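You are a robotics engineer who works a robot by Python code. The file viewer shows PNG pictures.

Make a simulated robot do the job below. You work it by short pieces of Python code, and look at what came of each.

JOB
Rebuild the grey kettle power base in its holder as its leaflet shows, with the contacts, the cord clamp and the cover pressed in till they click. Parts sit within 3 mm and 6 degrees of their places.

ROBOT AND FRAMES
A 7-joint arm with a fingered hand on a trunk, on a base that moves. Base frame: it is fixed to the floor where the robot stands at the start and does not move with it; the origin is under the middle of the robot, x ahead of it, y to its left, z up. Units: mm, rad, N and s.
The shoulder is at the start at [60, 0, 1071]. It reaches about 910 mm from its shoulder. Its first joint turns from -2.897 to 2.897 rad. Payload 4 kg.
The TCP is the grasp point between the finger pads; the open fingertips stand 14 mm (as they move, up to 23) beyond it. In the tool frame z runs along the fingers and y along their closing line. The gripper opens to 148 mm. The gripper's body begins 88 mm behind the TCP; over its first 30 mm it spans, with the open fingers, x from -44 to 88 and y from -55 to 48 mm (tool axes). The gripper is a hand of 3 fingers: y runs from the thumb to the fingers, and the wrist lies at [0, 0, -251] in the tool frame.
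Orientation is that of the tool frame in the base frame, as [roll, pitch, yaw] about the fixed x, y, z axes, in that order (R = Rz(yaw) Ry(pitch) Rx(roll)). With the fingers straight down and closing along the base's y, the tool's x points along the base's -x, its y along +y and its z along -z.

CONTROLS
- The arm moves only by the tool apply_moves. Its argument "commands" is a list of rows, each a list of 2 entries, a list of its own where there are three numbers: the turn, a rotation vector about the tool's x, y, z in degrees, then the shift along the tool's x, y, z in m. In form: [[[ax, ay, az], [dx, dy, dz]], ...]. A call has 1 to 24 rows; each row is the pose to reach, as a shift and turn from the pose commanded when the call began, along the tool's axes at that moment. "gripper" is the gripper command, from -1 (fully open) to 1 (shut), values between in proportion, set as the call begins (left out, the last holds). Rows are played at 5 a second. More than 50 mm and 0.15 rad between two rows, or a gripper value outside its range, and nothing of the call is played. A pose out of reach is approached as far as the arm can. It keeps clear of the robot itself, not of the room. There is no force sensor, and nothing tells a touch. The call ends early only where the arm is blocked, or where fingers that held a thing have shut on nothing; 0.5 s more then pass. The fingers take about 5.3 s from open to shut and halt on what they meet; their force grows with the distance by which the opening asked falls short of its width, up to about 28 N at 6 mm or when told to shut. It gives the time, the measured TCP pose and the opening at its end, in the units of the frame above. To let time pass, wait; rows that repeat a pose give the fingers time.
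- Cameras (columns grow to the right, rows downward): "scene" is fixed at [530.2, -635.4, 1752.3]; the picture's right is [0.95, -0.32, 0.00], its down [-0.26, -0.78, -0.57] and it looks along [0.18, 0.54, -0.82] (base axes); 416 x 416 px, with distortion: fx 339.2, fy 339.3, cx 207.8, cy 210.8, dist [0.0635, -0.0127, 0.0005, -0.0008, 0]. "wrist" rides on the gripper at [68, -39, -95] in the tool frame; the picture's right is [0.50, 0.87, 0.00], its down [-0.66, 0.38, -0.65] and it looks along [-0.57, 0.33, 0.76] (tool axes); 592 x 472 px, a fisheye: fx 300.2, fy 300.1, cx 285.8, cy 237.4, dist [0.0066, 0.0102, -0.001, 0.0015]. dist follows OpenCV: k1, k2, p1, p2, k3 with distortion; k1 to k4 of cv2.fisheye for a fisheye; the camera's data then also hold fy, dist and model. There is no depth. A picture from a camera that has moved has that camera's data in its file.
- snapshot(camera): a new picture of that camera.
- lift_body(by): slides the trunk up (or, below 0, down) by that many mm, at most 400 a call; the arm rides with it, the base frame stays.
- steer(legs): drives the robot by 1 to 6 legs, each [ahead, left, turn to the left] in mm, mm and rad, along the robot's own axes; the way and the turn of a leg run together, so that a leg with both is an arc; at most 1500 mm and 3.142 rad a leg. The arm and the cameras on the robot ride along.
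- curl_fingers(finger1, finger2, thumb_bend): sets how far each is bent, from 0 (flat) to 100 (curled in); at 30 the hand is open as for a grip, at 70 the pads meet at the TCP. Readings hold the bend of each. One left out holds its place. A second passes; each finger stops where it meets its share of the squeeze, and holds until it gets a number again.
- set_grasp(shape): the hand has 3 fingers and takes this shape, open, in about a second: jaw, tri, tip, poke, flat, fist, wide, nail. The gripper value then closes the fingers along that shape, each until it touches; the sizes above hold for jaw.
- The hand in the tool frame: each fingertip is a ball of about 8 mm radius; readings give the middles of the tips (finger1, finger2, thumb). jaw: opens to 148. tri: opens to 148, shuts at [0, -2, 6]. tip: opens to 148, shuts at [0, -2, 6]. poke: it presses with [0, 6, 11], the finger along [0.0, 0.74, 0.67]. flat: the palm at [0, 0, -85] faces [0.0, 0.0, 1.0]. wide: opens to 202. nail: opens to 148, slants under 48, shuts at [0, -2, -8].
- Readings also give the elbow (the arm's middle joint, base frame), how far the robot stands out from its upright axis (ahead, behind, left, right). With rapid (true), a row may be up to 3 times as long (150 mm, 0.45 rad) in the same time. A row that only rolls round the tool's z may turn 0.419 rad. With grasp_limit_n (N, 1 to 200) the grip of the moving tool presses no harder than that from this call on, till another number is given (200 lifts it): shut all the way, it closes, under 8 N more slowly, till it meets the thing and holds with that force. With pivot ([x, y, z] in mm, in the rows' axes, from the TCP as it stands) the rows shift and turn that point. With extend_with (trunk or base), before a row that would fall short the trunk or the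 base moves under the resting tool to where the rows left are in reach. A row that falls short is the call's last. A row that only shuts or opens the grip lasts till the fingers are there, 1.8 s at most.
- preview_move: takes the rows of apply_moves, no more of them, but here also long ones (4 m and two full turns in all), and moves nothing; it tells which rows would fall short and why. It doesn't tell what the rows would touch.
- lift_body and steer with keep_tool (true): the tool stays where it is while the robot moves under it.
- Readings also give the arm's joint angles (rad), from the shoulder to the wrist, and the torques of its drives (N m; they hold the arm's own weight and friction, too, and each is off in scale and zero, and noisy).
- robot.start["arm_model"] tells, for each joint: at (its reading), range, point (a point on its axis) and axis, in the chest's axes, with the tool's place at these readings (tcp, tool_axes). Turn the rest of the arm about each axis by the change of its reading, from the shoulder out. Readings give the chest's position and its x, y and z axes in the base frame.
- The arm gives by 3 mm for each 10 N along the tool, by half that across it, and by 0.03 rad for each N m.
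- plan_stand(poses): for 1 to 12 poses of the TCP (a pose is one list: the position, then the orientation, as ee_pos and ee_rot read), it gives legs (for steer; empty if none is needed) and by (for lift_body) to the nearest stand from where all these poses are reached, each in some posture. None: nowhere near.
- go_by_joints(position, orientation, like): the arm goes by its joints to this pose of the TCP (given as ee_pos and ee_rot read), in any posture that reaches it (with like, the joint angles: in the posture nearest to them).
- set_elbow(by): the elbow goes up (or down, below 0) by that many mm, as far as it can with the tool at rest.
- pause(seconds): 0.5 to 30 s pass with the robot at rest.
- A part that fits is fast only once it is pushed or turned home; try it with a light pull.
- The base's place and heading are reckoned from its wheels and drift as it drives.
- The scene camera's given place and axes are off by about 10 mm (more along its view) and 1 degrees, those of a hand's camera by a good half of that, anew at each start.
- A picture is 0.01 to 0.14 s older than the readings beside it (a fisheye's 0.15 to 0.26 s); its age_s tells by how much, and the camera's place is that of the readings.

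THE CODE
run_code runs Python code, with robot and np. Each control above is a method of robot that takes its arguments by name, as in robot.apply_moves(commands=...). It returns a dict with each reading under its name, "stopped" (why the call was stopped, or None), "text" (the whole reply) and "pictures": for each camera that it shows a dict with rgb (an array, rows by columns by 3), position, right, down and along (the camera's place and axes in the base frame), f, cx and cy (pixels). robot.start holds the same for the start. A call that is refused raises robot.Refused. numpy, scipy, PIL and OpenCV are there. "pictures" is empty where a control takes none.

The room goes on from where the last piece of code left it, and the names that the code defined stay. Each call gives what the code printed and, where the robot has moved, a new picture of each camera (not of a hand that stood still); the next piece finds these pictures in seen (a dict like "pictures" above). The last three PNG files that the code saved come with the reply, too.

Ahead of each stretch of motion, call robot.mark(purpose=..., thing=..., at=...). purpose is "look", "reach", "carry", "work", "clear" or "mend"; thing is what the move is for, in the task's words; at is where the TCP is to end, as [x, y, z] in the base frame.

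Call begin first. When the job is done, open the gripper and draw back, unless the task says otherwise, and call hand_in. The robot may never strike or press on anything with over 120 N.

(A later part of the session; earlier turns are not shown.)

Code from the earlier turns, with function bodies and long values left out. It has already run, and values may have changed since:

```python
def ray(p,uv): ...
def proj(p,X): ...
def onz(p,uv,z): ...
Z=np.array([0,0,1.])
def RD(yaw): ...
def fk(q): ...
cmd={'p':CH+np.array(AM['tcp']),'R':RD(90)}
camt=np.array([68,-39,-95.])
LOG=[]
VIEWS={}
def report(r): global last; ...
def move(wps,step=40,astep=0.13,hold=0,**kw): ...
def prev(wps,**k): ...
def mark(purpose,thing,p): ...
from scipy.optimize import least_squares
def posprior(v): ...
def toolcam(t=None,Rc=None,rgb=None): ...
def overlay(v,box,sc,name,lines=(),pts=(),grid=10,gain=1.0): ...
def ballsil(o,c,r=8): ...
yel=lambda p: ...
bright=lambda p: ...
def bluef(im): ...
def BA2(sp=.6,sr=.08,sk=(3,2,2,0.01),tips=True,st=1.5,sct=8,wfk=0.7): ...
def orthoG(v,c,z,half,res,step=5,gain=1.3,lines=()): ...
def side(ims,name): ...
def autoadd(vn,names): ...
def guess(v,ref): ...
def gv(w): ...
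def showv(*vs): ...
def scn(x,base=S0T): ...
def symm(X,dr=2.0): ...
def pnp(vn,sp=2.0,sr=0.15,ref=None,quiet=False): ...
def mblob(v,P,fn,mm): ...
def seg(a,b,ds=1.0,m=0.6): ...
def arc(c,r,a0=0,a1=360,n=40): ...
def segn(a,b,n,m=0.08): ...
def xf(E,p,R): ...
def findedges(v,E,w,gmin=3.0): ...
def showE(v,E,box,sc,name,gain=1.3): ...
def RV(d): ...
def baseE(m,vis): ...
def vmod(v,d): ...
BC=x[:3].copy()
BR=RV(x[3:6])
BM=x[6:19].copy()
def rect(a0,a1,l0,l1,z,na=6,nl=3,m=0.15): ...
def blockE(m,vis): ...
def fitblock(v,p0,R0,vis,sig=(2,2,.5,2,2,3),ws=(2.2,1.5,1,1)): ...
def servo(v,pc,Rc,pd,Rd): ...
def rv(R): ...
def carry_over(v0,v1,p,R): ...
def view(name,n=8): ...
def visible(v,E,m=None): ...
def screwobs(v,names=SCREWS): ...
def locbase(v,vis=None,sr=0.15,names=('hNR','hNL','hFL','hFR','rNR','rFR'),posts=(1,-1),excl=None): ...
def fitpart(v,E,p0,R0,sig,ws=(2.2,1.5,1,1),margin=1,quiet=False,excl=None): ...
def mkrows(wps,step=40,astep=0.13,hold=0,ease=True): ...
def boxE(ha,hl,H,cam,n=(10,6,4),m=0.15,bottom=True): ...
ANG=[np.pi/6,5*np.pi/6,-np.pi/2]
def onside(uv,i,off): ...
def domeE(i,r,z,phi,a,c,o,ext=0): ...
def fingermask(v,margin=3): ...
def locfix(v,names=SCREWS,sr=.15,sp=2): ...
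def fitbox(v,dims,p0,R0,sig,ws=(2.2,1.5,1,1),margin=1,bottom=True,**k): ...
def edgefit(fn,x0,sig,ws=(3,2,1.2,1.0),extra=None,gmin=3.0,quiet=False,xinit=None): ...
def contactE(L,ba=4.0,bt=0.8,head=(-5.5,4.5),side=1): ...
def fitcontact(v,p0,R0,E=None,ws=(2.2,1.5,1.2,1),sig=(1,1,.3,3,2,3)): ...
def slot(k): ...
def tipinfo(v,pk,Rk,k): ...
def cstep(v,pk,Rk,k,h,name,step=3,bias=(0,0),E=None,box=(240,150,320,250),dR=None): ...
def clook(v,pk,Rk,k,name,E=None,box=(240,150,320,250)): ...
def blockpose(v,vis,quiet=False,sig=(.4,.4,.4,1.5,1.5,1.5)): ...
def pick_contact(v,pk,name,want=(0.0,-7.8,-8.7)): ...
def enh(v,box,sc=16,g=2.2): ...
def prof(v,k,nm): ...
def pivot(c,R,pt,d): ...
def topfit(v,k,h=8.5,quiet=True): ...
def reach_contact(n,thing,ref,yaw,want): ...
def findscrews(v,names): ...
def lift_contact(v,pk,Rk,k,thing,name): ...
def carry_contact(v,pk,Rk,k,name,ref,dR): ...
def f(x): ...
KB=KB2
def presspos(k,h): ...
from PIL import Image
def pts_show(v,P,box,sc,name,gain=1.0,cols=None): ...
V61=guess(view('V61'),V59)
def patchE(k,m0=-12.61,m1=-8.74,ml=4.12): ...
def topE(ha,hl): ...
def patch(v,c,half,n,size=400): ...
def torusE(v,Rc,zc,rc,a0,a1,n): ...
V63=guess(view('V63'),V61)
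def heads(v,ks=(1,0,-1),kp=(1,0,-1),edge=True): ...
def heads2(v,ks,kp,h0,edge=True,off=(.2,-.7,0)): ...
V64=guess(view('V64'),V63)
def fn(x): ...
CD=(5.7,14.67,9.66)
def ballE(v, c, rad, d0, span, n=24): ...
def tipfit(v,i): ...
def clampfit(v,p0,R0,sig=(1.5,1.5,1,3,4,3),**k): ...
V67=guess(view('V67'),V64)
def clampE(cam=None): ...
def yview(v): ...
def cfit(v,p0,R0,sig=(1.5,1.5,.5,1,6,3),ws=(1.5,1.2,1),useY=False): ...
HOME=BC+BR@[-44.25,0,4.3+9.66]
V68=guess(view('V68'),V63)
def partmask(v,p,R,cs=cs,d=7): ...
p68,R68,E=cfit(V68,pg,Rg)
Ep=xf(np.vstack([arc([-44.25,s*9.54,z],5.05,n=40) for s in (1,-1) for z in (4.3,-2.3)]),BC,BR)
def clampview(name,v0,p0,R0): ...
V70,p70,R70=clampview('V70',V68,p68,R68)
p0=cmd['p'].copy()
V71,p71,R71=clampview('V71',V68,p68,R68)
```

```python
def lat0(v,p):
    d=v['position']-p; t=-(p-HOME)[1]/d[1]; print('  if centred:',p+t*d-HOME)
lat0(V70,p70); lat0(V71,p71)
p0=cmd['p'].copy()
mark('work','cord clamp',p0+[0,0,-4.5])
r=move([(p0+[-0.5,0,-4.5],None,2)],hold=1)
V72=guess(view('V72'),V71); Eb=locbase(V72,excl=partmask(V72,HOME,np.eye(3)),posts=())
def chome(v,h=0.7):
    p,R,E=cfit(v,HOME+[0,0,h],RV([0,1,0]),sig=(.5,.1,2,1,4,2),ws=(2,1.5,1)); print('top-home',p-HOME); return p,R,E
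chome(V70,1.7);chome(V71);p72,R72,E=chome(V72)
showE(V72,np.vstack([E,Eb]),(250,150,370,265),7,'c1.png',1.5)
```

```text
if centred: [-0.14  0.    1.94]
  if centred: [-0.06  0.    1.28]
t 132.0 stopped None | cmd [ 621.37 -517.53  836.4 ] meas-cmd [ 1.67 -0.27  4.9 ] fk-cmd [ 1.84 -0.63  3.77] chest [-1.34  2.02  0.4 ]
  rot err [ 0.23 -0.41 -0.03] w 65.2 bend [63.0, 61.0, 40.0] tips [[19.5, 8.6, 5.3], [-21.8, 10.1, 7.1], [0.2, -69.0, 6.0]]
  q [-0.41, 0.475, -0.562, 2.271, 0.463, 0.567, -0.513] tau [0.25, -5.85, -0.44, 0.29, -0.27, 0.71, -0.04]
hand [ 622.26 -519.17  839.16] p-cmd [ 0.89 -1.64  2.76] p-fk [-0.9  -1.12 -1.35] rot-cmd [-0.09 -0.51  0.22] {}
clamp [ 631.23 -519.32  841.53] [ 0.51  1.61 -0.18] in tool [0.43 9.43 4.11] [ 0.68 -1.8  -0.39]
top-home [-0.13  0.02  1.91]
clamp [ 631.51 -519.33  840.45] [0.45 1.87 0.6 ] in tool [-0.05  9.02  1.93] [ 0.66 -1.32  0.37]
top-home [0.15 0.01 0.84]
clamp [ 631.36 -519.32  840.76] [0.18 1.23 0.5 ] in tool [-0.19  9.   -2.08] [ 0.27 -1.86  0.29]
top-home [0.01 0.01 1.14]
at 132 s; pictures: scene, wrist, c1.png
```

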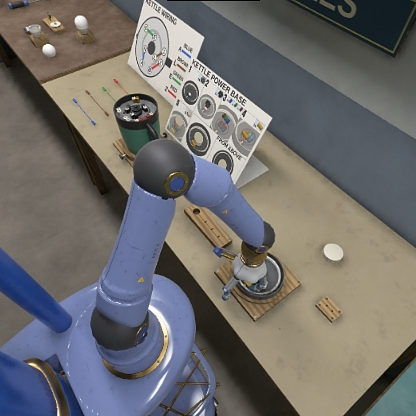

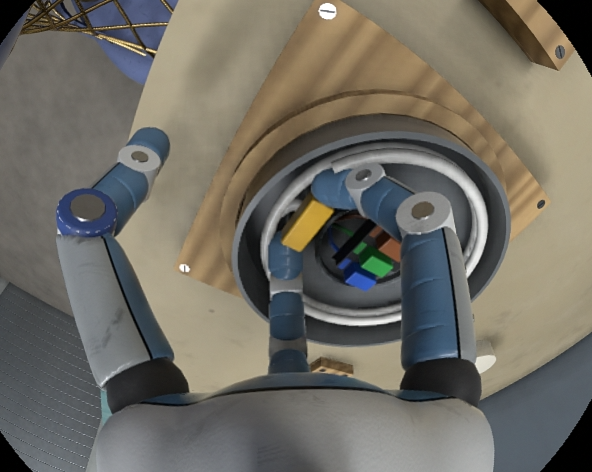

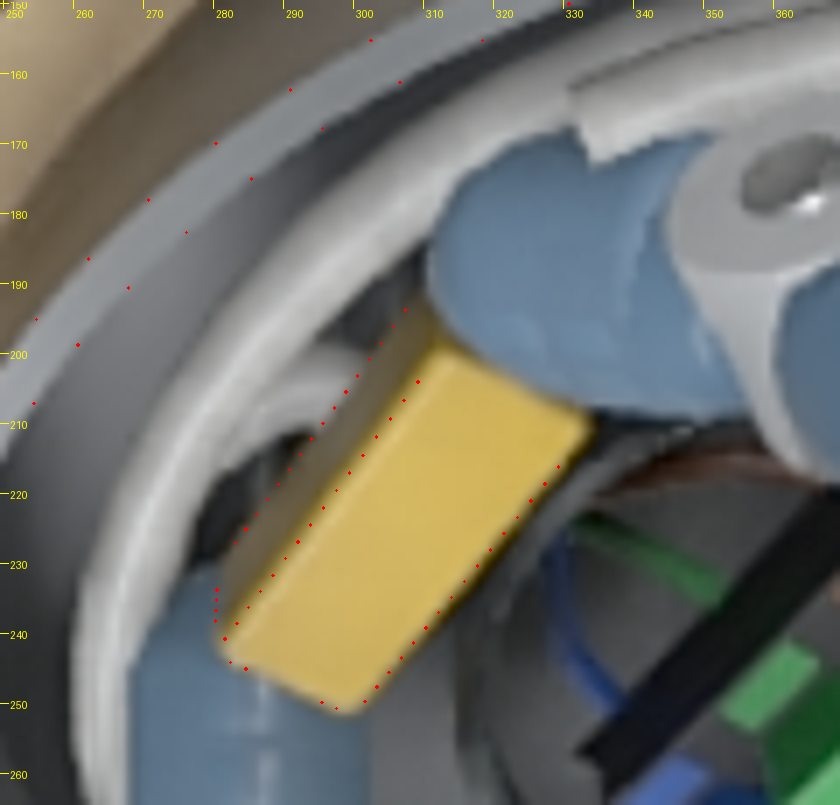

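```python
p0=cmd['p'].copy()
mark('work','cord clamp',p0+[0.3,0,5.5])
r=move([(p0+[0.3,0,5.5],None,2)],hold=1)
V73=guess(view('V73'),V70)
def basefit(v,excl,names=('hNR','hNL','hFL','hFR','rNR','rFR')):
    w=dict(v); w0=dict(w)
    for it in range(2):
        ob=screwobs(w,names)
        s=least_squares(lambda x:np.r_[np.concatenate([(proj(vmod(w0,x),P)-u)/.3 for _,P,u in ob]),x[:3]/3,x[3:]/.25],np.zeros(6)); w.update(vmod(w0,s.x))
    E=baseE(BM,{'rim':[(0,356)]}); p,R,EE=fitpart(w,E,BC,BR,(1,1,2,2,2,.1),ws=(3,2,1.2,1),margin=5,quiet=True,excl=excl)
    print('hand',w['p'],'p-cmd',w['p']-w['cmd'][0],'| base',p-BC,rv(R@BR.T),[n for n,_,_ in ob]); return w,p,R,EE
for v in (V70,V71,V72,V73):
    w,pb,Rb,Eb=basefit(v,partmask(v,HOME,np.eye(3)))
    H2=pb+Rb@[-44.25,0,13.96]
    p,R,E=cfit(w,H2+[0,0,1.5],Rb@RV([0,1,0]),sig=(.5,.1,2,1,4,2),ws=(2.5,1.5,1)); print('   clamp rel base',Rb.T@(p-H2))
showE(w,np.vstack([E,Eb]),(230,120,400,280),6,'c1.png',1.5)
```

```text
t 133.4 stopped None | cmd [ 621.67 -517.53  841.9 ] meas-cmd [-0.84 -0.28  1.1 ] fk-cmd [ 0.58 -0.48  0.89] chest [-0.96  1.89  0.4 ]
  rot err [ 0.11 -0.07  0.03] w 65.7 bend [63.0, 61.0, 40.0] tips [[19.3, 9.6, 6.2], [-22.1, 11.2, 7.5], [0.2, -69.0, 6.0]]
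  q [-0.415, 0.469, -0.567, 2.269, 0.45, 0.579, -0.503] tau [-0.14, -9.94, -1.49, -3.09, -0.13, 0.38, 0.05]
hand [ 621.77 -518.46  846.59] p-cmd [-0.1  -0.92  0.19] | base [-0.35  1.01  0.25] [0.1  0.15 0.  ] ['hNR', 'hNL', 'hFL', 'rFR']
clamp [ 631.04 -518.32  841.61] [ 0.71  1.79 -0.54] in tool [0.16 9.56 4.39] [ 0.79 -1.78 -0.38]
   clamp rel base [-0.    0.03  1.63]
hand [ 622.28 -517.91  843.28] p-cmd [ 0.41 -0.38  2.38] | base [-0.36  1.03  0.25] [0.09 0.13 0.  ] ['hNR', 'hNL', 'hFL', 'rFR']
clamp [ 631.29 -518.3   840.55] [0.82 2.1  0.34] in tool [-0.36  9.15  2.21] [ 0.93 -1.23  0.51]
   clamp rel base [0.26 0.02 0.59]
hand [ 621.93 -517.71  839.49] p-cmd [ 0.56 -0.18  3.09] | base [-0.34  1.16  0.25] [0.03 0.07 0.  ] ['hNR', 'hNL', 'hFL']
clamp [ 631.12 -518.16  840.86] [0.43 1.27 0.23] in tool [-0.43  9.1  -1.87] [ 0.48 -1.89  0.35]
   clamp rel base [0.08 0.02 0.95]
hand [ 621.07 -518.04  841.66] p-cmd [-0.6  -0.51 -0.24] | base [-0.85  0.99  0.32] [-0.11 -0.02  0.  ] ['hNR', 'hNL', 'hFL']
clamp [ 630.5  -518.31  840.9 ] [0.02 1.08 0.21] in tool [-0.25  9.47  0.19] [ 0.15 -2.38  0.29]
   clamp rel base [-0.    0.01  0.98]
at 133 s; pictures: scene, wrist, c1.png
```

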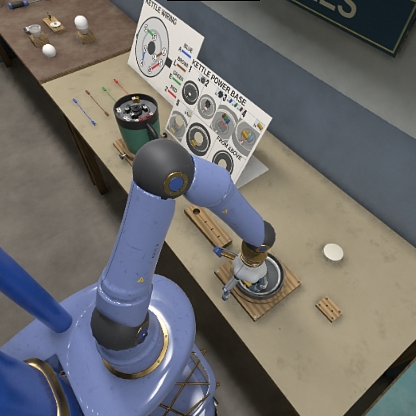

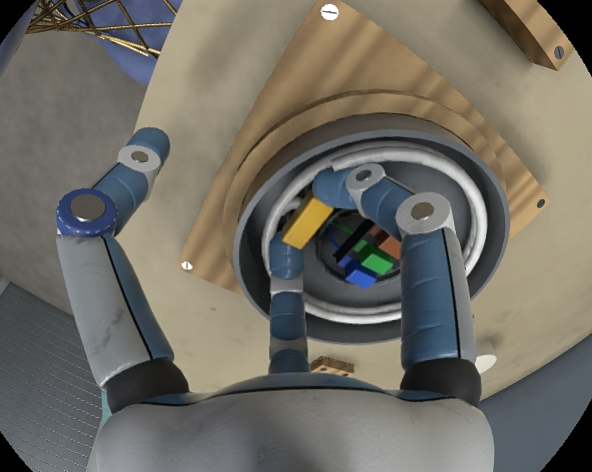

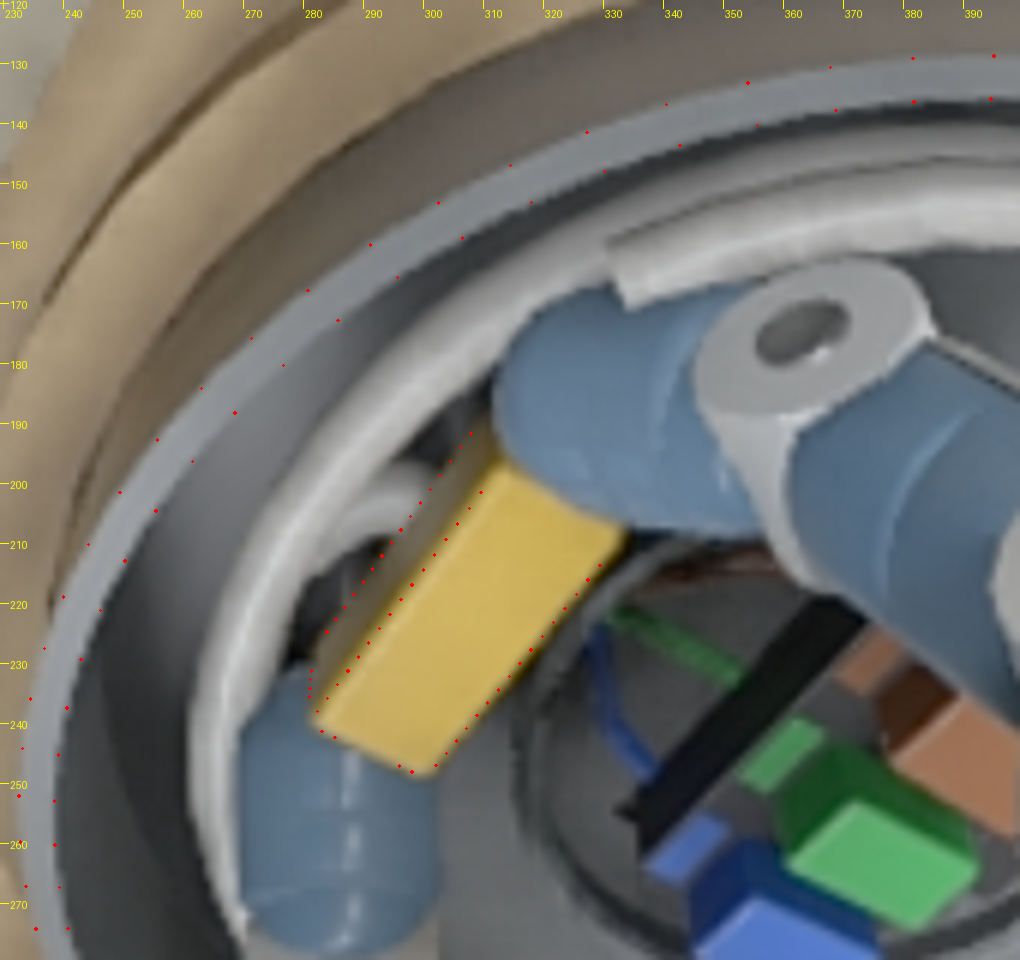

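```python
p0=cmd['p'].copy(); pneutral=p0.copy()
mark('work','cord clamp',p0+[0,0,2.6])
r=move([(p0+[0.2,0,2.6],None,1.5)],hold=1)
V74=guess(view('V74'),V70)
def chk(v,h=1.5):
    w,pb,Rb,Eb=basefit(v,partmask(v,HOME,np.eye(3)))
    H2=pb+Rb@[-44.25,0,13.96]
    p,R,E=cfit(w,H2+[0,0,h],Rb@RV([0,1,0]),sig=(.5,.1,2,1,4,2),ws=(2.5,1.5,1)); print('   clamp rel base',Rb.T@(p-H2))
    showE(w,np.vstack([E,Eb]),(230,120,400,280),6,'c1.png',1.5)
chk(V74,1);chk(V74,2.5)
```

```text
t 134.5 stopped None | cmd [ 621.87 -517.53  844.5 ] meas-cmd [-0.35 -0.72  0.7 ] fk-cmd [ 0.36 -0.62 -0.06] chest [-0.96  1.89  0.4 ]
  rot err [ 0.11 -0.07  0.03] w 65.7 bend [63.0, 60.0, 40.0] tips [[19.3, 9.6, 6.2], [-22.1, 11.4, 8.2], [0.2, -69.0, 6.0]]
  q [-0.419, 0.466, -0.572, 2.267, 0.445, 0.586, -0.497] tau [0.25, -9.97, -1.43, -3.29, -0.06, 0.17, 0.0]
hand [ 621.73 -518.39  843.71] p-cmd [-0.14 -0.86 -0.79] | base [-0.42  0.68  1.17] [0.08 0.77 0.  ] ['hNR', 'hNL', 'hFL', 'rFR']
clamp [ 631.1  -518.67  842.55] [0.1  2.26 0.37] in tool [-0.26  9.43  0.58] [ 0.17 -1.33  0.51]
   clamp rel base [-0.04  0.01  1.17]
hand [ 621.73 -518.39  843.71] p-cmd [-0.14 -0.86 -0.79] | base [-0.42  0.68  1.17] [0.08 0.77 0.  ] ['hNR', 'hNL', 'hFL', 'rFR']
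clamp [ 631.1  -518.66  842.55] [0.14 2.21 0.39] in tool [-0.25  9.43  0.57] [ 0.21 -1.39  0.52]
   clamp rel base [-0.04  0.01  1.18]
at 135 s; pictures: scene, wrist, c1.png
```

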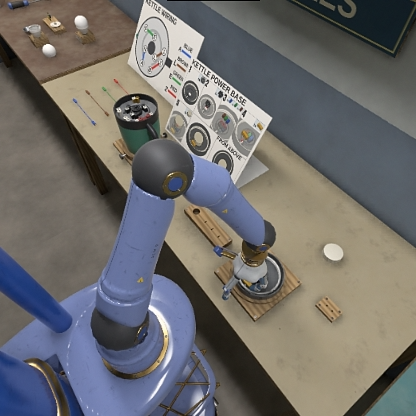

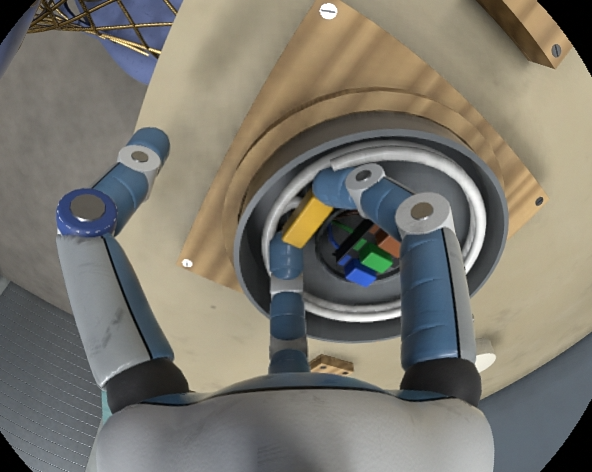

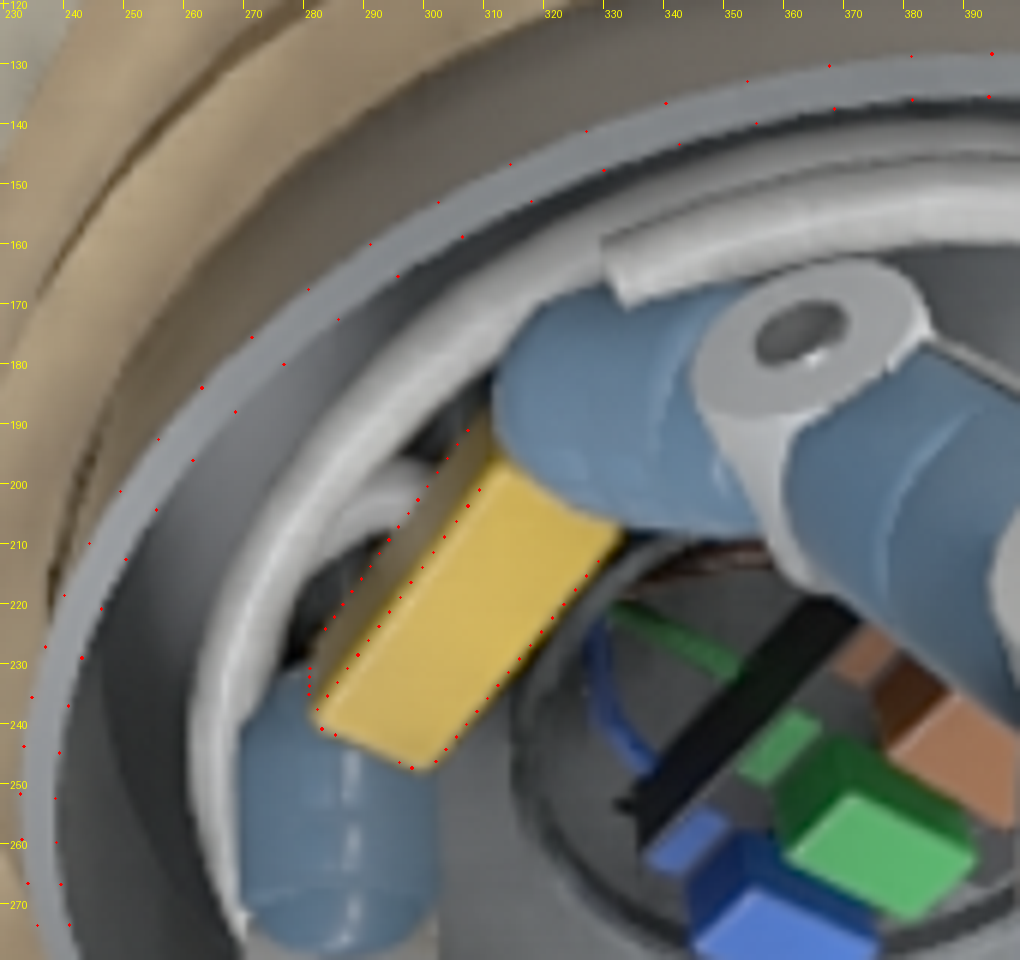

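```python
tc=toolcam()
def joint(uv,i,off):
    an=ANG[i]; e=np.array([np.cos(an),np.sin(an),0]); n=np.cross(Z,e); n*=np.sign(n@camt)
    d=ray(tc,np.array(uv,float)); d=np.array(d).reshape(-1)[-3:]
    t=(off-n@camt)/(n@d); P=camt+t*d; return np.round([P@e,P[2]],1)
for nm,i,a,b in [('f1 r33.5',0,(391,167),(449,209)),('f1 r21.5',0,(363,175),(422,211)),('th r69',2,(141,157),(89,207)),('th r53',2,(161,169),(88,207)),('f1 nail shut',0,(346,190),(420,212))]:
    print(nm,joint(a,i,10),joint(b,i,11.5))
print(ANG,camt)
```

```text
f1 r33.5 [ 49.7 -12.7] [ 58.3 -47.1]
f1 r21.5 [38.6 -9.7] [ 50.9 -43.3]
th r69 [ 67.1 -18.6] [ 69.7 -52.6]
th r53 [ 58.2 -20.6] [ 70.  -52.7]
f1 nail shut [ 30.3 -14.4] [ 50.3 -43.4]
[0.5235987755982988, 2.6179938779914944, -1.5707963267948966] [  71.66  -43.7  -110.07]
at 135 s; pictures: none, as the robot has not moved
```

```python
pt=np.array([626.3,-517.3,859.6])
mark('clear','cord clamp',pt)
r=move([(cmd['p']+[0,0,-2.2],None,3)])
r=robot.curl_fingers(finger1=57.5,finger2=57.5); report(r)
r=move([(cmd['p']+[0.3,0,9],None,10),(pt,None,10)])
mark('work','cord clamp',pt-[0,0,14])
V75=guess(view('V75'),V68); Eb=locbase(V75,excl=partmask(V75,HOME,np.eye(3)),posts=())
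p75,R75,E=fitbox(V75,CD,HOME+[0,0,1],np.eye(3),(.5,.5,2,1,3,2),quiet=False); print(p75-HOME,rv(R75)); chome(V75)
showE(V75,np.vstack([E,Eb]),(250,140,370,255),7,'c1.png',1.5)
```

```text
t 135.2 stopped None | cmd [ 621.87 -517.53  842.3 ] meas-cmd [-0.03 -0.4   1.1 ] fk-cmd [ 0.08 -1.37  0.95] chest [-0.99  1.8   0.4 ]
  rot err [ 0.11 -0.07  0.03] w 65.6 bend [63.0, 60.0, 40.0] tips [[19.3, 9.6, 6.2], [-22.1, 11.4, 8.2], [0.2, -69.0, 6.0]]
  q [-0.414, 0.468, -0.569, 2.269, 0.449, 0.581, -0.503] tau [0.46, -10.36, -1.45, -3.03, -0.08, 0.09, -0.04]
t 136.5 stopped None | cmd [ 621.87 -517.53  842.3 ] meas-cmd [-0.85 -1.29  1.  ] fk-cmd [ 1.11 -1.4   1.27] chest [-0.77  1.83  0.4 ]
  rot err [ 0.06 -0.19 -0.03] w 73.0 bend [56.0, 58.0, 40.0] tips [[28.6, 15.5, 9.5], [-25.2, 12.2, 9.0], [0.2, -69.0, 6.0]]
  q [-0.414, 0.468, -0.569, 2.267, 0.449, 0.581, -0.503] tau [-0.02, -8.87, -1.04, -2.2, -0.23, 0.7, 0.01]
t 137.6 stopped None | cmd [ 626.3 -517.3  859.6] meas-cmd [0.15 0.27 1.  ] fk-cmd [ 0.56 -1.02  0.87] chest [-1.05  1.92  0.4 ]
  rot err [0.11 0.04 0.03] w 74.4 bend [57.0, 57.0, 40.0] tips [[27.3, 16.7, 6.5], [-27.6, 15.4, 5.8], [0.2, -69.0, 6.0]]
  q [-0.445, 0.433, -0.602, 2.246, 0.401, 0.635, -0.459] tau [0.12, -9.2, -1.39, -3.6, -0.01, 0.03, -0.01]
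hand [ 626.54 -519.5   858.84] p-cmd [ 0.24 -2.2  -0.76] p-fk [-0.2  -1.57 -1.67] rot-cmd [-0.04 -0.12  0.3 ] {}
edges 78 / 88 med res px 0.104 
  x [-0.05  0.08  0.31 -0.04  1.33  0.99] 
  sd [0.12 0.16 0.34 0.34 0.65 0.35]
[-0.05  0.08  1.31] [-0.04  1.33  0.99]
clamp [ 631.34 -519.34  840.81] [0.33 0.83 0.87] in tool [ 0.15  5.89 17.7 ] [ 0.36 -2.65  0.59]
top-home [-0.02 -0.01  1.19]
at 138 s; pictures: scene, wrist, c1.png
```

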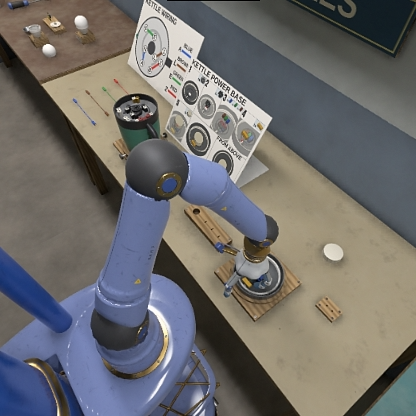

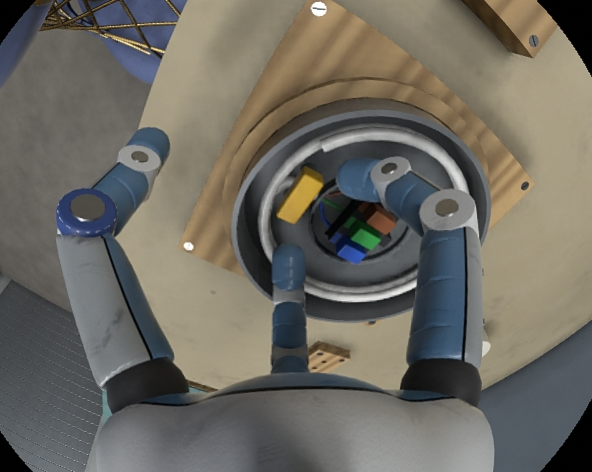

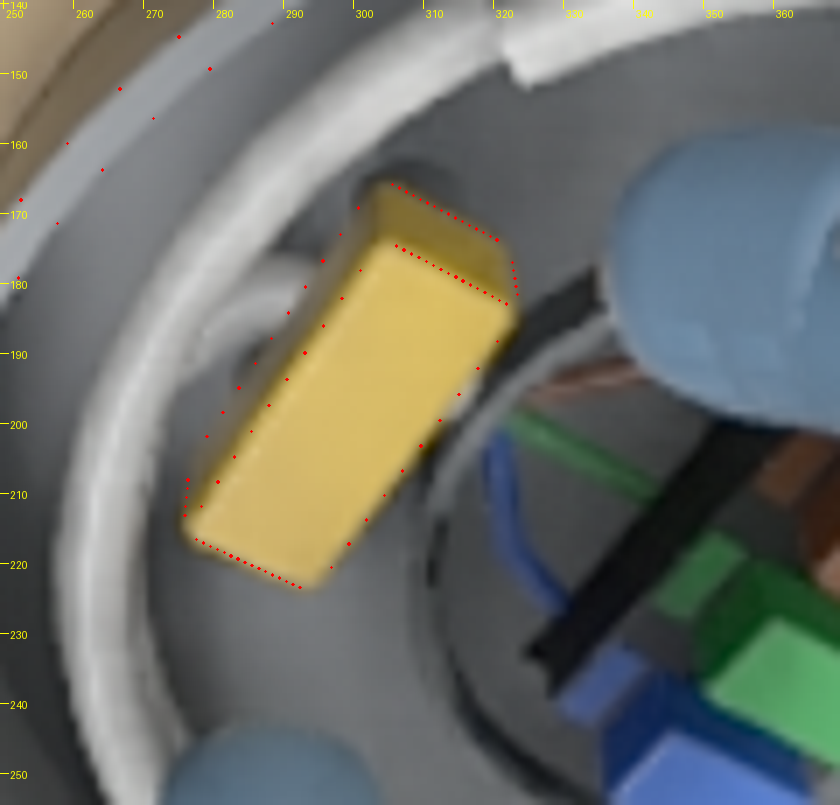

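```python
r=robot.curl_fingers(finger1=70.5,finger2=70.5); report(r)
p0=cmd['p'].copy()
rr=np.hypot(*np.array(r['fingertips'])[0,:2]); n=int(np.clip(np.ceil((rr-9)/3),1,4))
r=move([(p0+[0,0,-2.2],None,2.2/n+.01),(p0+[-0.6,0,-14],None,3)],hold=1)
V76=guess(view('V76'),V72); Eb=locbase(V76,excl=partmask(V76,HOME,np.eye(3)),posts=())
E=xf(boxE(*CD,np.array([-50,70,120.]),n=(16,10,5)),p75,R75)
showE(V76,np.vstack([E,Eb]),(250,150,370,265),7,'c1.png',1.5)
```

```text
t 138.8 stopped None | cmd [ 626.3 -517.3  859.6] meas-cmd [0.22 0.14 0.8 ] fk-cmd [ 0.69 -0.76  0.86] chest [-0.96  1.89  0.4 ]
  rot err [0.11 0.04 0.03] w 58.2 bend [69.0, 69.0, 40.0] tips [[8.0, 5.9, 5.9], [-8.3, 3.6, 6.4], [0.2, -69.0, 6.0]]
  q [-0.445, 0.433, -0.602, 2.246, 0.403, 0.635, -0.459] tau [0.02, -9.85, -1.33, -3.79, -0.03, 0.14, 0.03]
t 140.5 stopped None | cmd [ 625.7 -517.3  845.6] meas-cmd [ 1.67 -0.45 10.  ] fk-cmd [ 3.36 -1.28  9.85] chest [-2.26  2.74 -1.2 ]
  rot err [ 0.29 -0.7   0.03] w 57.0 bend [70.0, 70.0, 40.0] tips [[7.7, 3.2, 4.8], [-6.5, 4.2, 5.5], [0.2, -69.0, 6.0]]
  q [-0.429, 0.442, -0.586, 2.251, 0.421, 0.609, -0.476] tau [-0.02, -1.42, 0.61, 3.35, -0.29, 0.67, 0.02]
hand [ 628.25 -519.66  854.76] p-cmd [ 2.55 -2.36  9.16] p-fk [-0.3  -1.33 -0.73] rot-cmd [ 0.01 -0.8   0.26] {}
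at 141 s; pictures: scene, wrist, c1.png
```

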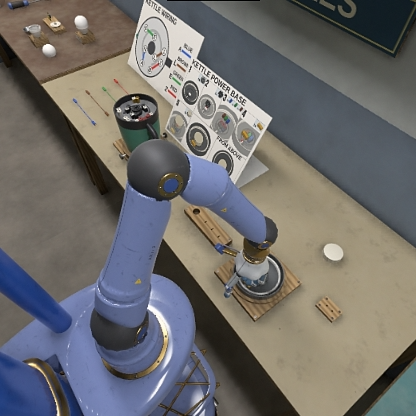

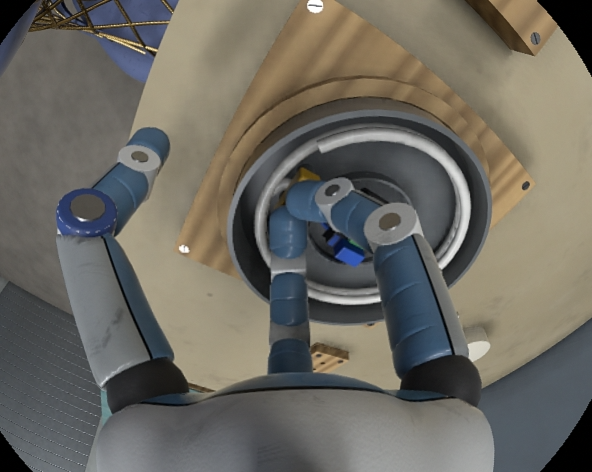

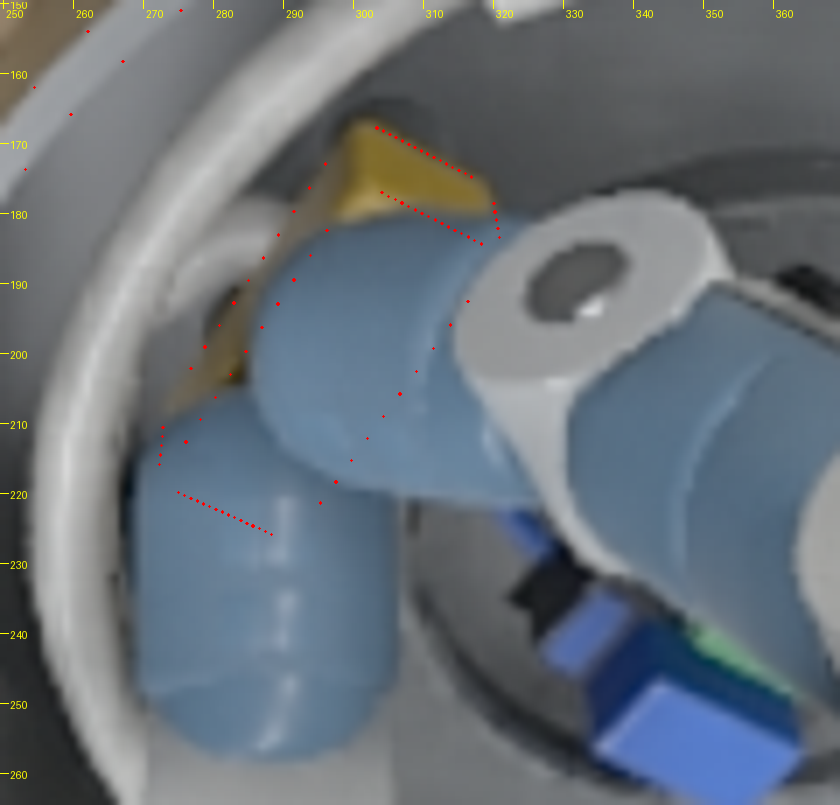

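```python
def cylE(v,c,R,rad,H,n=60,bottom=True,sides=True):
    cam=R.T@(v['position']-c); az=np.degrees(np.arctan2(cam[1],cam[0])); d=np.hypot(*cam[:2]); E=[arc([0,0,0],rad,0,360,n)]
    if d>rad*1.1:
        hw=np.degrees(np.arccos(rad/d))
        if bottom: E.append(arc([0,0,-H],rad,az-hw+8,az+hw-8,n//2))
        if sides:
            for s in (1,-1):
                t=np.radians(az+s*hw); q=np.array([rad*np.cos(t),rad*np.sin(t),0]); E.append(segn(q,q-[0,0,H],6,.2))
    return xf(np.vstack(E),c,R)
c0=onz(V67,(547,168),822); c1=onz(V64,(560,169),822); print(c0,c1)
for n,v in VIEWS.items():
    if 'position' in v and 'p' in v:
        E=cylE(v,c0,np.eye(3),30,22); f=visible(v,E,fingermask(v,0)).mean()
        if f>.75: print(n,round(f,2),proj(v,c0),round(np.linalg.norm(v['position']-c0)))
```

```text
[ 912.   -601.17  822.  ] [ 912.97 -599.85  822.  ]
v1 1.0 [232.91 277.52] 599
v22 0.76 [369.68 334.58] 370
V64 0.95 [558.39 169.6 ] 241
V67 1.0 [547. 168.] 245
at 141 s; pictures: none, as the robot has not moved
```

```python
vv=[V64,V67,VIEWS['v1']]
fn=lambda x:[(v,cylE(v,np.array([x[0],x[1],800+x[3]])+np.r_[x[4+2*i:6+2*i],0],np.eye(3),x[2],x[3])) for i,v in enumerate(vv)]
xv=edgefit(fn,[912.5,-600.5,30,22,0,0,0,0,0,0],[5,5,3,5,.5,.5,.5,.5,1,1],ws=(5,3,2,1.2,1),gmin=1.5)
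W=Image.new('RGB',(1200,600))
for i,(v,E) in enumerate(fn(xv)[:2]):
    W.paste(showE(v,E,(492,112,592,212),6,'t.png',1.0),(i*600,0))
W.save('c1.png')
# ring
for v,n in ((V63,'c2.png'),(V75,'c3.png')):
    Er=xf(np.vstack([arc([0,0,3.5],30.75,n=50),arc([0,0,3.5],32.6,n=50),arc([0,0,-2.3],32.6,n=50)]),BC,BR)
    u=proj(v,BC).astype(int); showE(v,Er,(u[0]-70,u[1]-62,u[0]+70,u[1]+62),7,n,1.8)
```

```text
edges 285 / 306 med res px 0.101 
  x [ 918.97 -599.35   29.86   20.47   -0.1    -0.02    0.34    0.06   -0.7    -0.1 ] 
  sd [0.35 0.33 0.04 0.08 0.34 0.33 0.34 0.33 0.37 0.36]
at 141 s; pictures: c1.png, c2.png, c3.png
```

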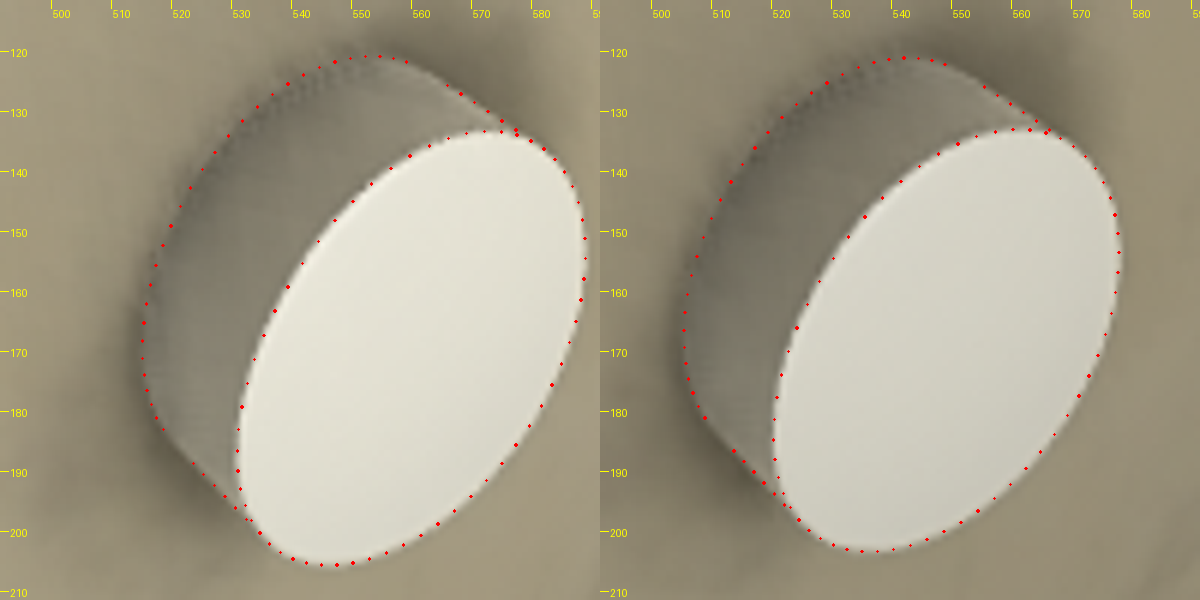

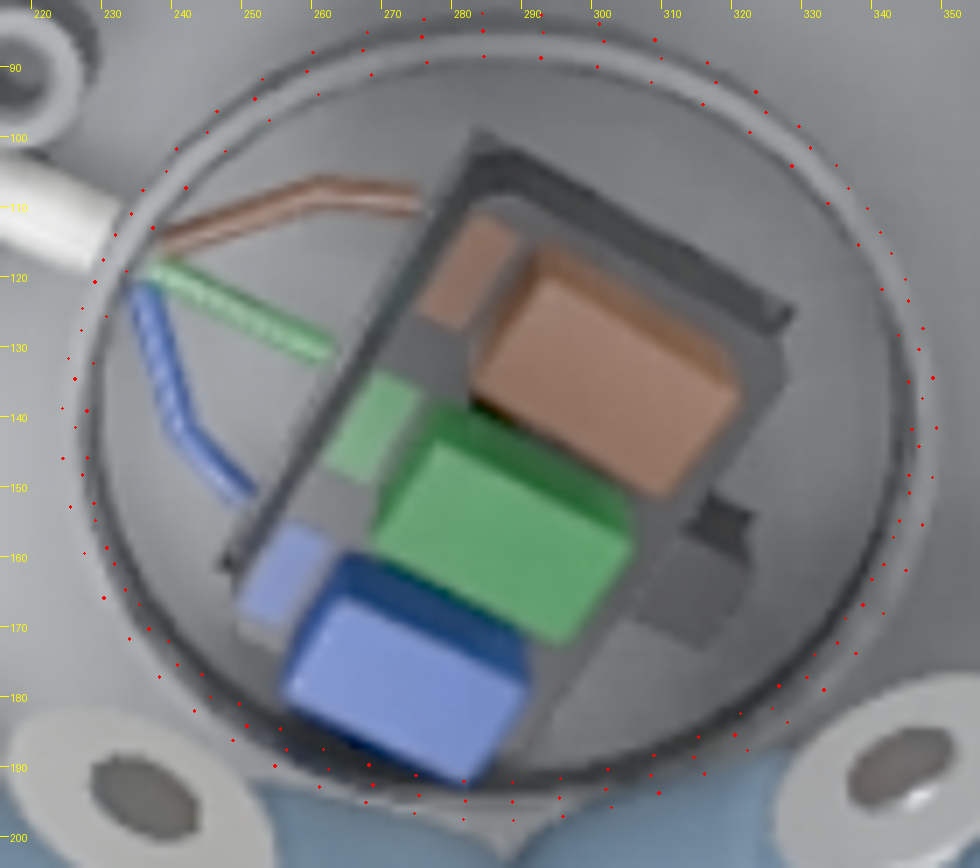

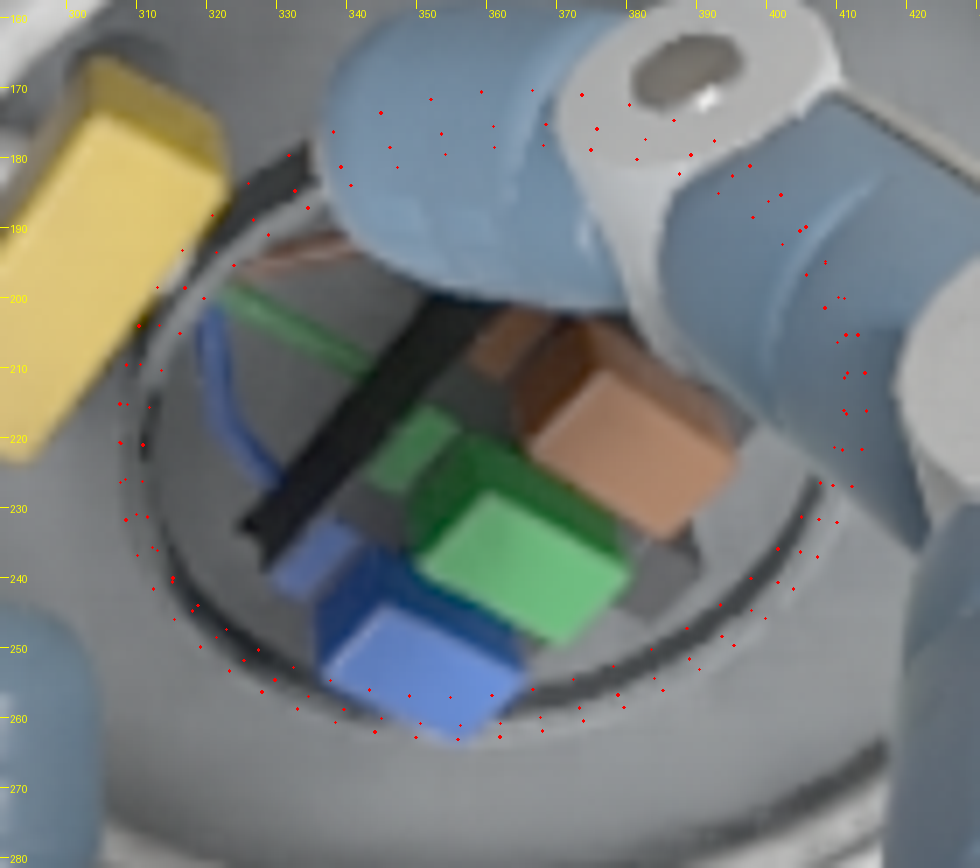

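```python
def ringE(v,x):
    ri,ro,zt,rb=x; cam=v['position']-BC; az=np.degrees(np.arctan2(cam[1],cam[0]))
    return xf(np.vstack([arc([0,0,zt],ro,az-70,az+35,20),arc([0,0,zt],ri,az+110,az+250,24),arc([0,0,0],rb,az+110,az+250,24),arc([0,0,zt],ri,az-60,az+30,16)]),BC,BR)
vv=[V63,V61,V75,VIEWS['v22'],VIEWS['v2'],VIEWS['v16']]; x0=[30.7,32.6,2.8,30.4]
ms=[visible(v,ringE(v,x0),fingermask(v,3)) for v in vv]
fn=lambda x:[(v,ringE(v,x[:4])[m]+np.r_[x[4+2*i:6+2*i],0,0,0,0]) for i,(v,m) in enumerate(zip(vv,ms))]
xr=edgefit(fn,x0+[0]*12,[1,1,1,1]+[.2]*12,ws=(1.5,1,1),gmin=2)
seenb=set()
for c,R,r in LOG:
    t=np.array(r['fingertips'])
    for i in (0,2):
        k=(i,r['bend'][i])
        if t[i,2]>4 and k not in seenb: seenb.add(k); print(k,round(np.hypot(*t[i,:2]),1),end='; ')
CV=np.array([919.0,-599.3,820.5])
for yaw in (60,-60):
    prev([(cmd['p']+[0,0,40],None,40),(np.array([880,-586,886.]),RD(yaw),45),(CV+[0,2.5,32],RD(yaw),40),(CV+[0,2.5,0],RD(yaw),40)],astep=.148)
```

```text
edges 337 / 392 med res px 0.107 
  x [30.56 32.17  3.04 30.05 -0.08  0.14  0.11  0.15  0.07 -0.08  0.01  0.06 -0.19  0.17 -0.04  0.04] 
  sd [0.04 0.04 0.14 0.06 0.06 0.06 0.08 0.07 0.1  0.12 0.07 0.07 0.09 0.08 0.08 0.07]
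(0, 30.0) 82.0; (2, 30.0) 82.5; (0, 51.0) 43.0; (2, 50.0) 44.2; (0, 53.0) 38.2; (2, 53.0) 39.1; (0, 69.0) 10.5; (2, 57.0) 32.3; (0, 68.0) 13.9; (2, 54.0) 36.0; (0, 62.0) 23.5; (2, 62.0) 22.8; (0, 63.0) 20.9; (0, 64.0) 20.9; (2, 56.0) 33.3; (0, 66.0) 16.8; (2, 55.0) 32.2; (0, 31.0) 79.4; (2, 32.0) 81.2; (0, 56.0) 34.8; (2, 45.0) 53.3; (2, 40.0) 69.0; (0, 57.0) 32.0; (0, 70.0) 8.3; 15 every row is in reach
fingertips at the last pose, as now bent (base frame): [[1052.0, -276.0, 815.0], [1066.0, -279.0, 815.0], [1045.0, -347.0, 815.0]]
15 every row is in reach
fingertips at the last pose, as now bent (base frame): [[1066.0, -277.0, 815.0], [1056.0, -287.0, 815.0], [1008.0, -235.0, 815.0]]
at 141 s; pictures: scene, wrist
```

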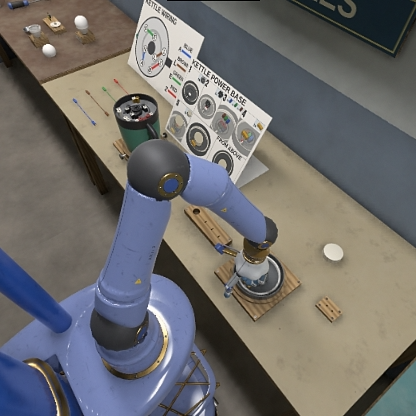

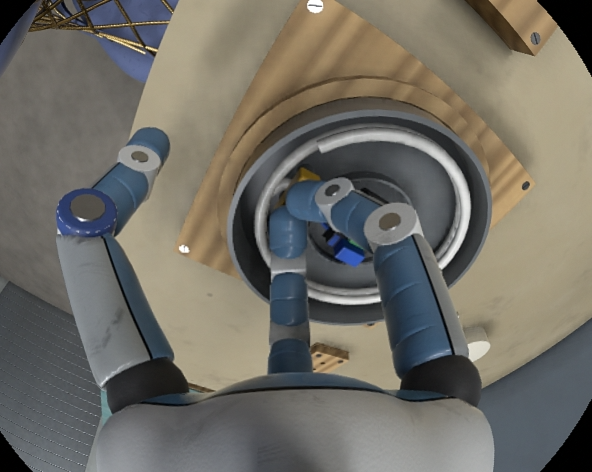

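```python
orthoG(VIEWS['v1'],[950,-600],800,200,0.5,step=50).save('c1.png')
orthoG(VIEWS['v22'],[950,-600],800,200,0.5,step=50).save('c2.png')
```

```text
at 141 s; pictures: c1.png, c2.png
```

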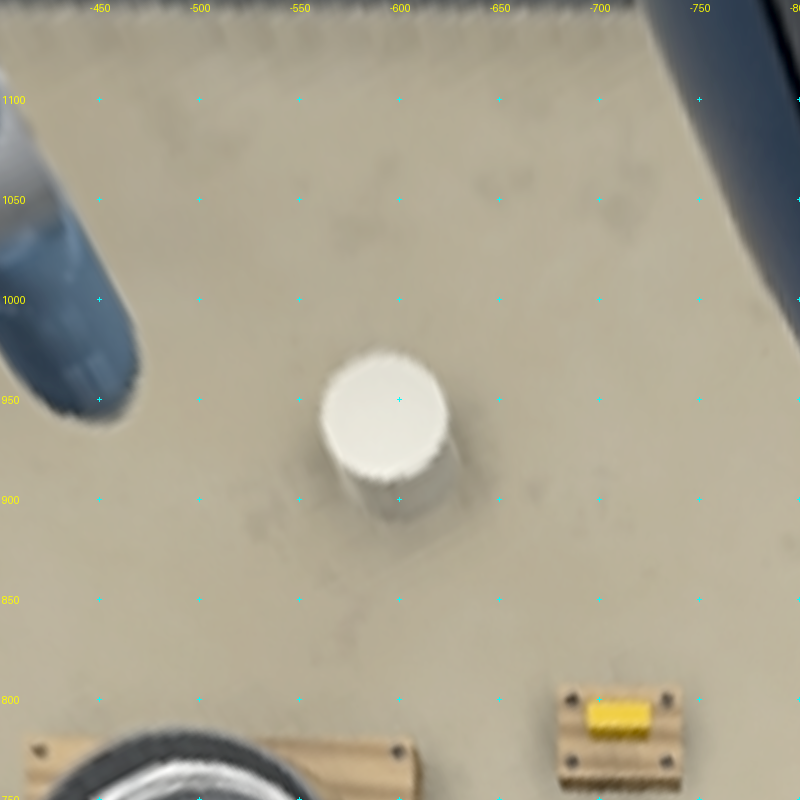

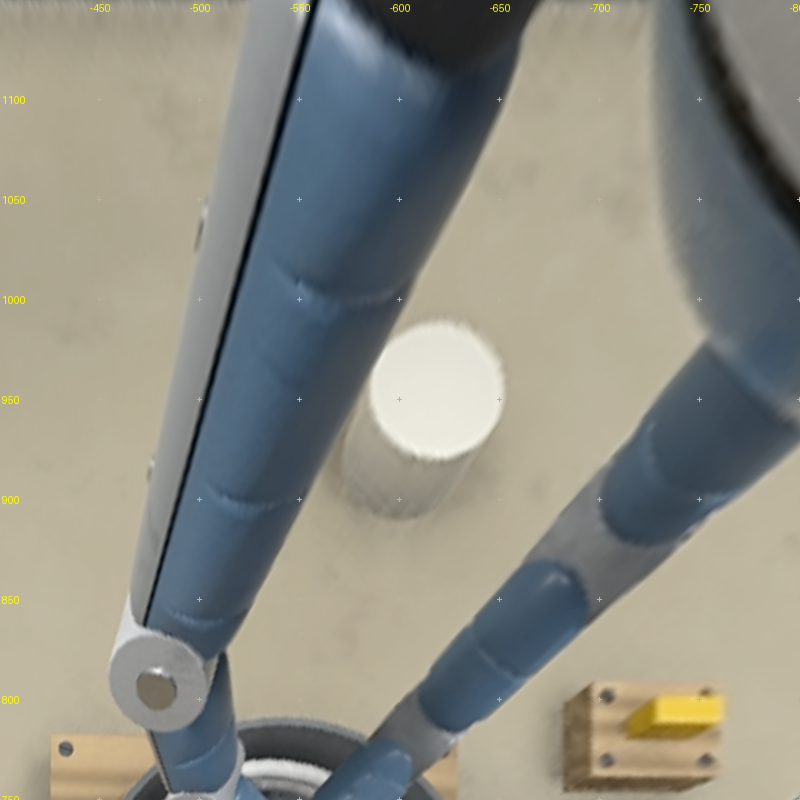

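```python
p0=cmd['p'].copy(); pu=np.array([634,-519,886.])
mark('clear','cord clamp',pu)
r=move([(p0+[0.6,0,13],None,13),(pu,RD(0),28)])
V77=guess(view('V77'),V75); Eb=locbase(V77,excl=partmask(V77,HOME,np.eye(3)),posts=())
p77,R77,E=fitbox(V77,CD,HOME+[0,0,1],np.eye(3),(.5,.5,2,1,3,2),quiet=True); print(p77-HOME,rv(R77)); chome(V77); E2=heads(V77)
u=proj(V77,KB-[15,0,0]).astype(int); showE(V77,np.vstack([E,E2]),(u[0]-65,u[1]-50,u[0]+65,u[1]+50),7,'c1.png',1.5)
RC=RD(55)
mark('reach','cover',CV)
r=move([(np.array([885,-587,876.]),RC,42),(CV+[0,2.5,30],RC,35)],astep=.148,gripper=gv(84))
V78=guess(view('V78'),V77)
def coverfit(v,c0,R0,sig=(4,4,1.5,.3,.3,.01),ws=(6,3,2,1.2,1),margin=1,**k):
    m=visible(v,cylE(v,c0,R0,29.86,20.5,**k),fingermask(v,margin))
    fn=lambda x:[(v,cylE(v,c0+x[:3],RV(x[3:6])@R0,29.86,20.5,**k)[m])]
    x=edgefit(fn,np.zeros(6),sig,ws,gmin=1.5,quiet=False); c=c0+x[:3]; R=RV(x[3:6])@R0
    print('cover',c,'axis tilt',np.degrees(R[:2,2]),'in tool',v['R'].T@(c-v['p']),np.degrees((v['R'].T@R)[:2,2])); return c,R,fn(x)[0][1]
c78,R78,E=coverfit(V78,CV,np.eye(3)); print(V78['p'])
showE(V78,E,(190,90,400,300),4,'c2.png',1.0)
```

```text
t 142.0 stopped None | cmd [ 634. -519.  886.] meas-cmd [-1.22  0.73 -0.2 ] fk-cmd [-0.02 -1.02  0.96] chest [-1.64 -0.2   0.2 ]
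  rot err [0.23 0.09 0.09] w 58.4 bend [70.0, 69.0, 40.0] tips [[5.7, 4.6, 7.2], [-6.6, 4.5, 7.2], [0.2, -69.0, 6.0]]
  q [-0.476, 0.34, -0.637, 2.26, 0.347, 0.635, -0.419] tau [0.18, -8.31, -1.02, -4.0, -0.01, 0.07, 0.02]
hand [ 634.13 -521.18  885.4 ] p-cmd [ 0.13 -2.18 -0.6 ] p-fk [ 0.5  -1.69 -1.21] rot-cmd [-0.06 -0.06  0.33] {}
[-0.01  0.03  1.19] [-0.19  1.1   0.99]
clamp [ 631.37 -519.35  840.67] [0.01 1.7  0.61] in tool [ 1.9  -2.79 44.72] [0.07 1.76 0.28]
top-home [ 0.02 -0.02  1.06]
block [ 0.21 -0.71  0.  ] [ 0.   -0.    0.09] cam [-85.83  69.57 161.26]
1 hidden
0 hidden
-1 hidden
t 144.8 stopped None | cmd [ 919.  -596.8  850.5] meas-cmd [-1.03 -0.18  0.4 ] fk-cmd [0.48 0.64 0.28] chest [-1.64 -0.2   0.4 ]
  rot err [-0.09  0.13  0.04] w 83.8 bend [47.0, 47.0, 47.0] tips [[43.6, 24.8, 6.2], [-44.0, 25.2, 5.9], [-0.5, -49.9, 5.7]]
  q [0.054, 1.14, -0.3, 0.812, 0.288, 1.222, -1.246] tau [0.24, -19.24, -1.45, -5.52, -0.06, -0.06, 0.03]
edges 96 / 102 med res px 0.103 
  x [-1.7  -0.49 -1.44 -0.19  0.07  0.  ] 
  sd [0.07 0.05 0.14 0.19 0.16 0.01]
cover [ 917.3  -599.79  819.06] axis tilt [0.07 0.19] in tool [ 0.99 -2.51 30.55] [-0.18 -0.09]
[ 919.53 -598.09  849.6 ]
at 145 s; pictures: scene, wrist, c1.png, c2.png
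```

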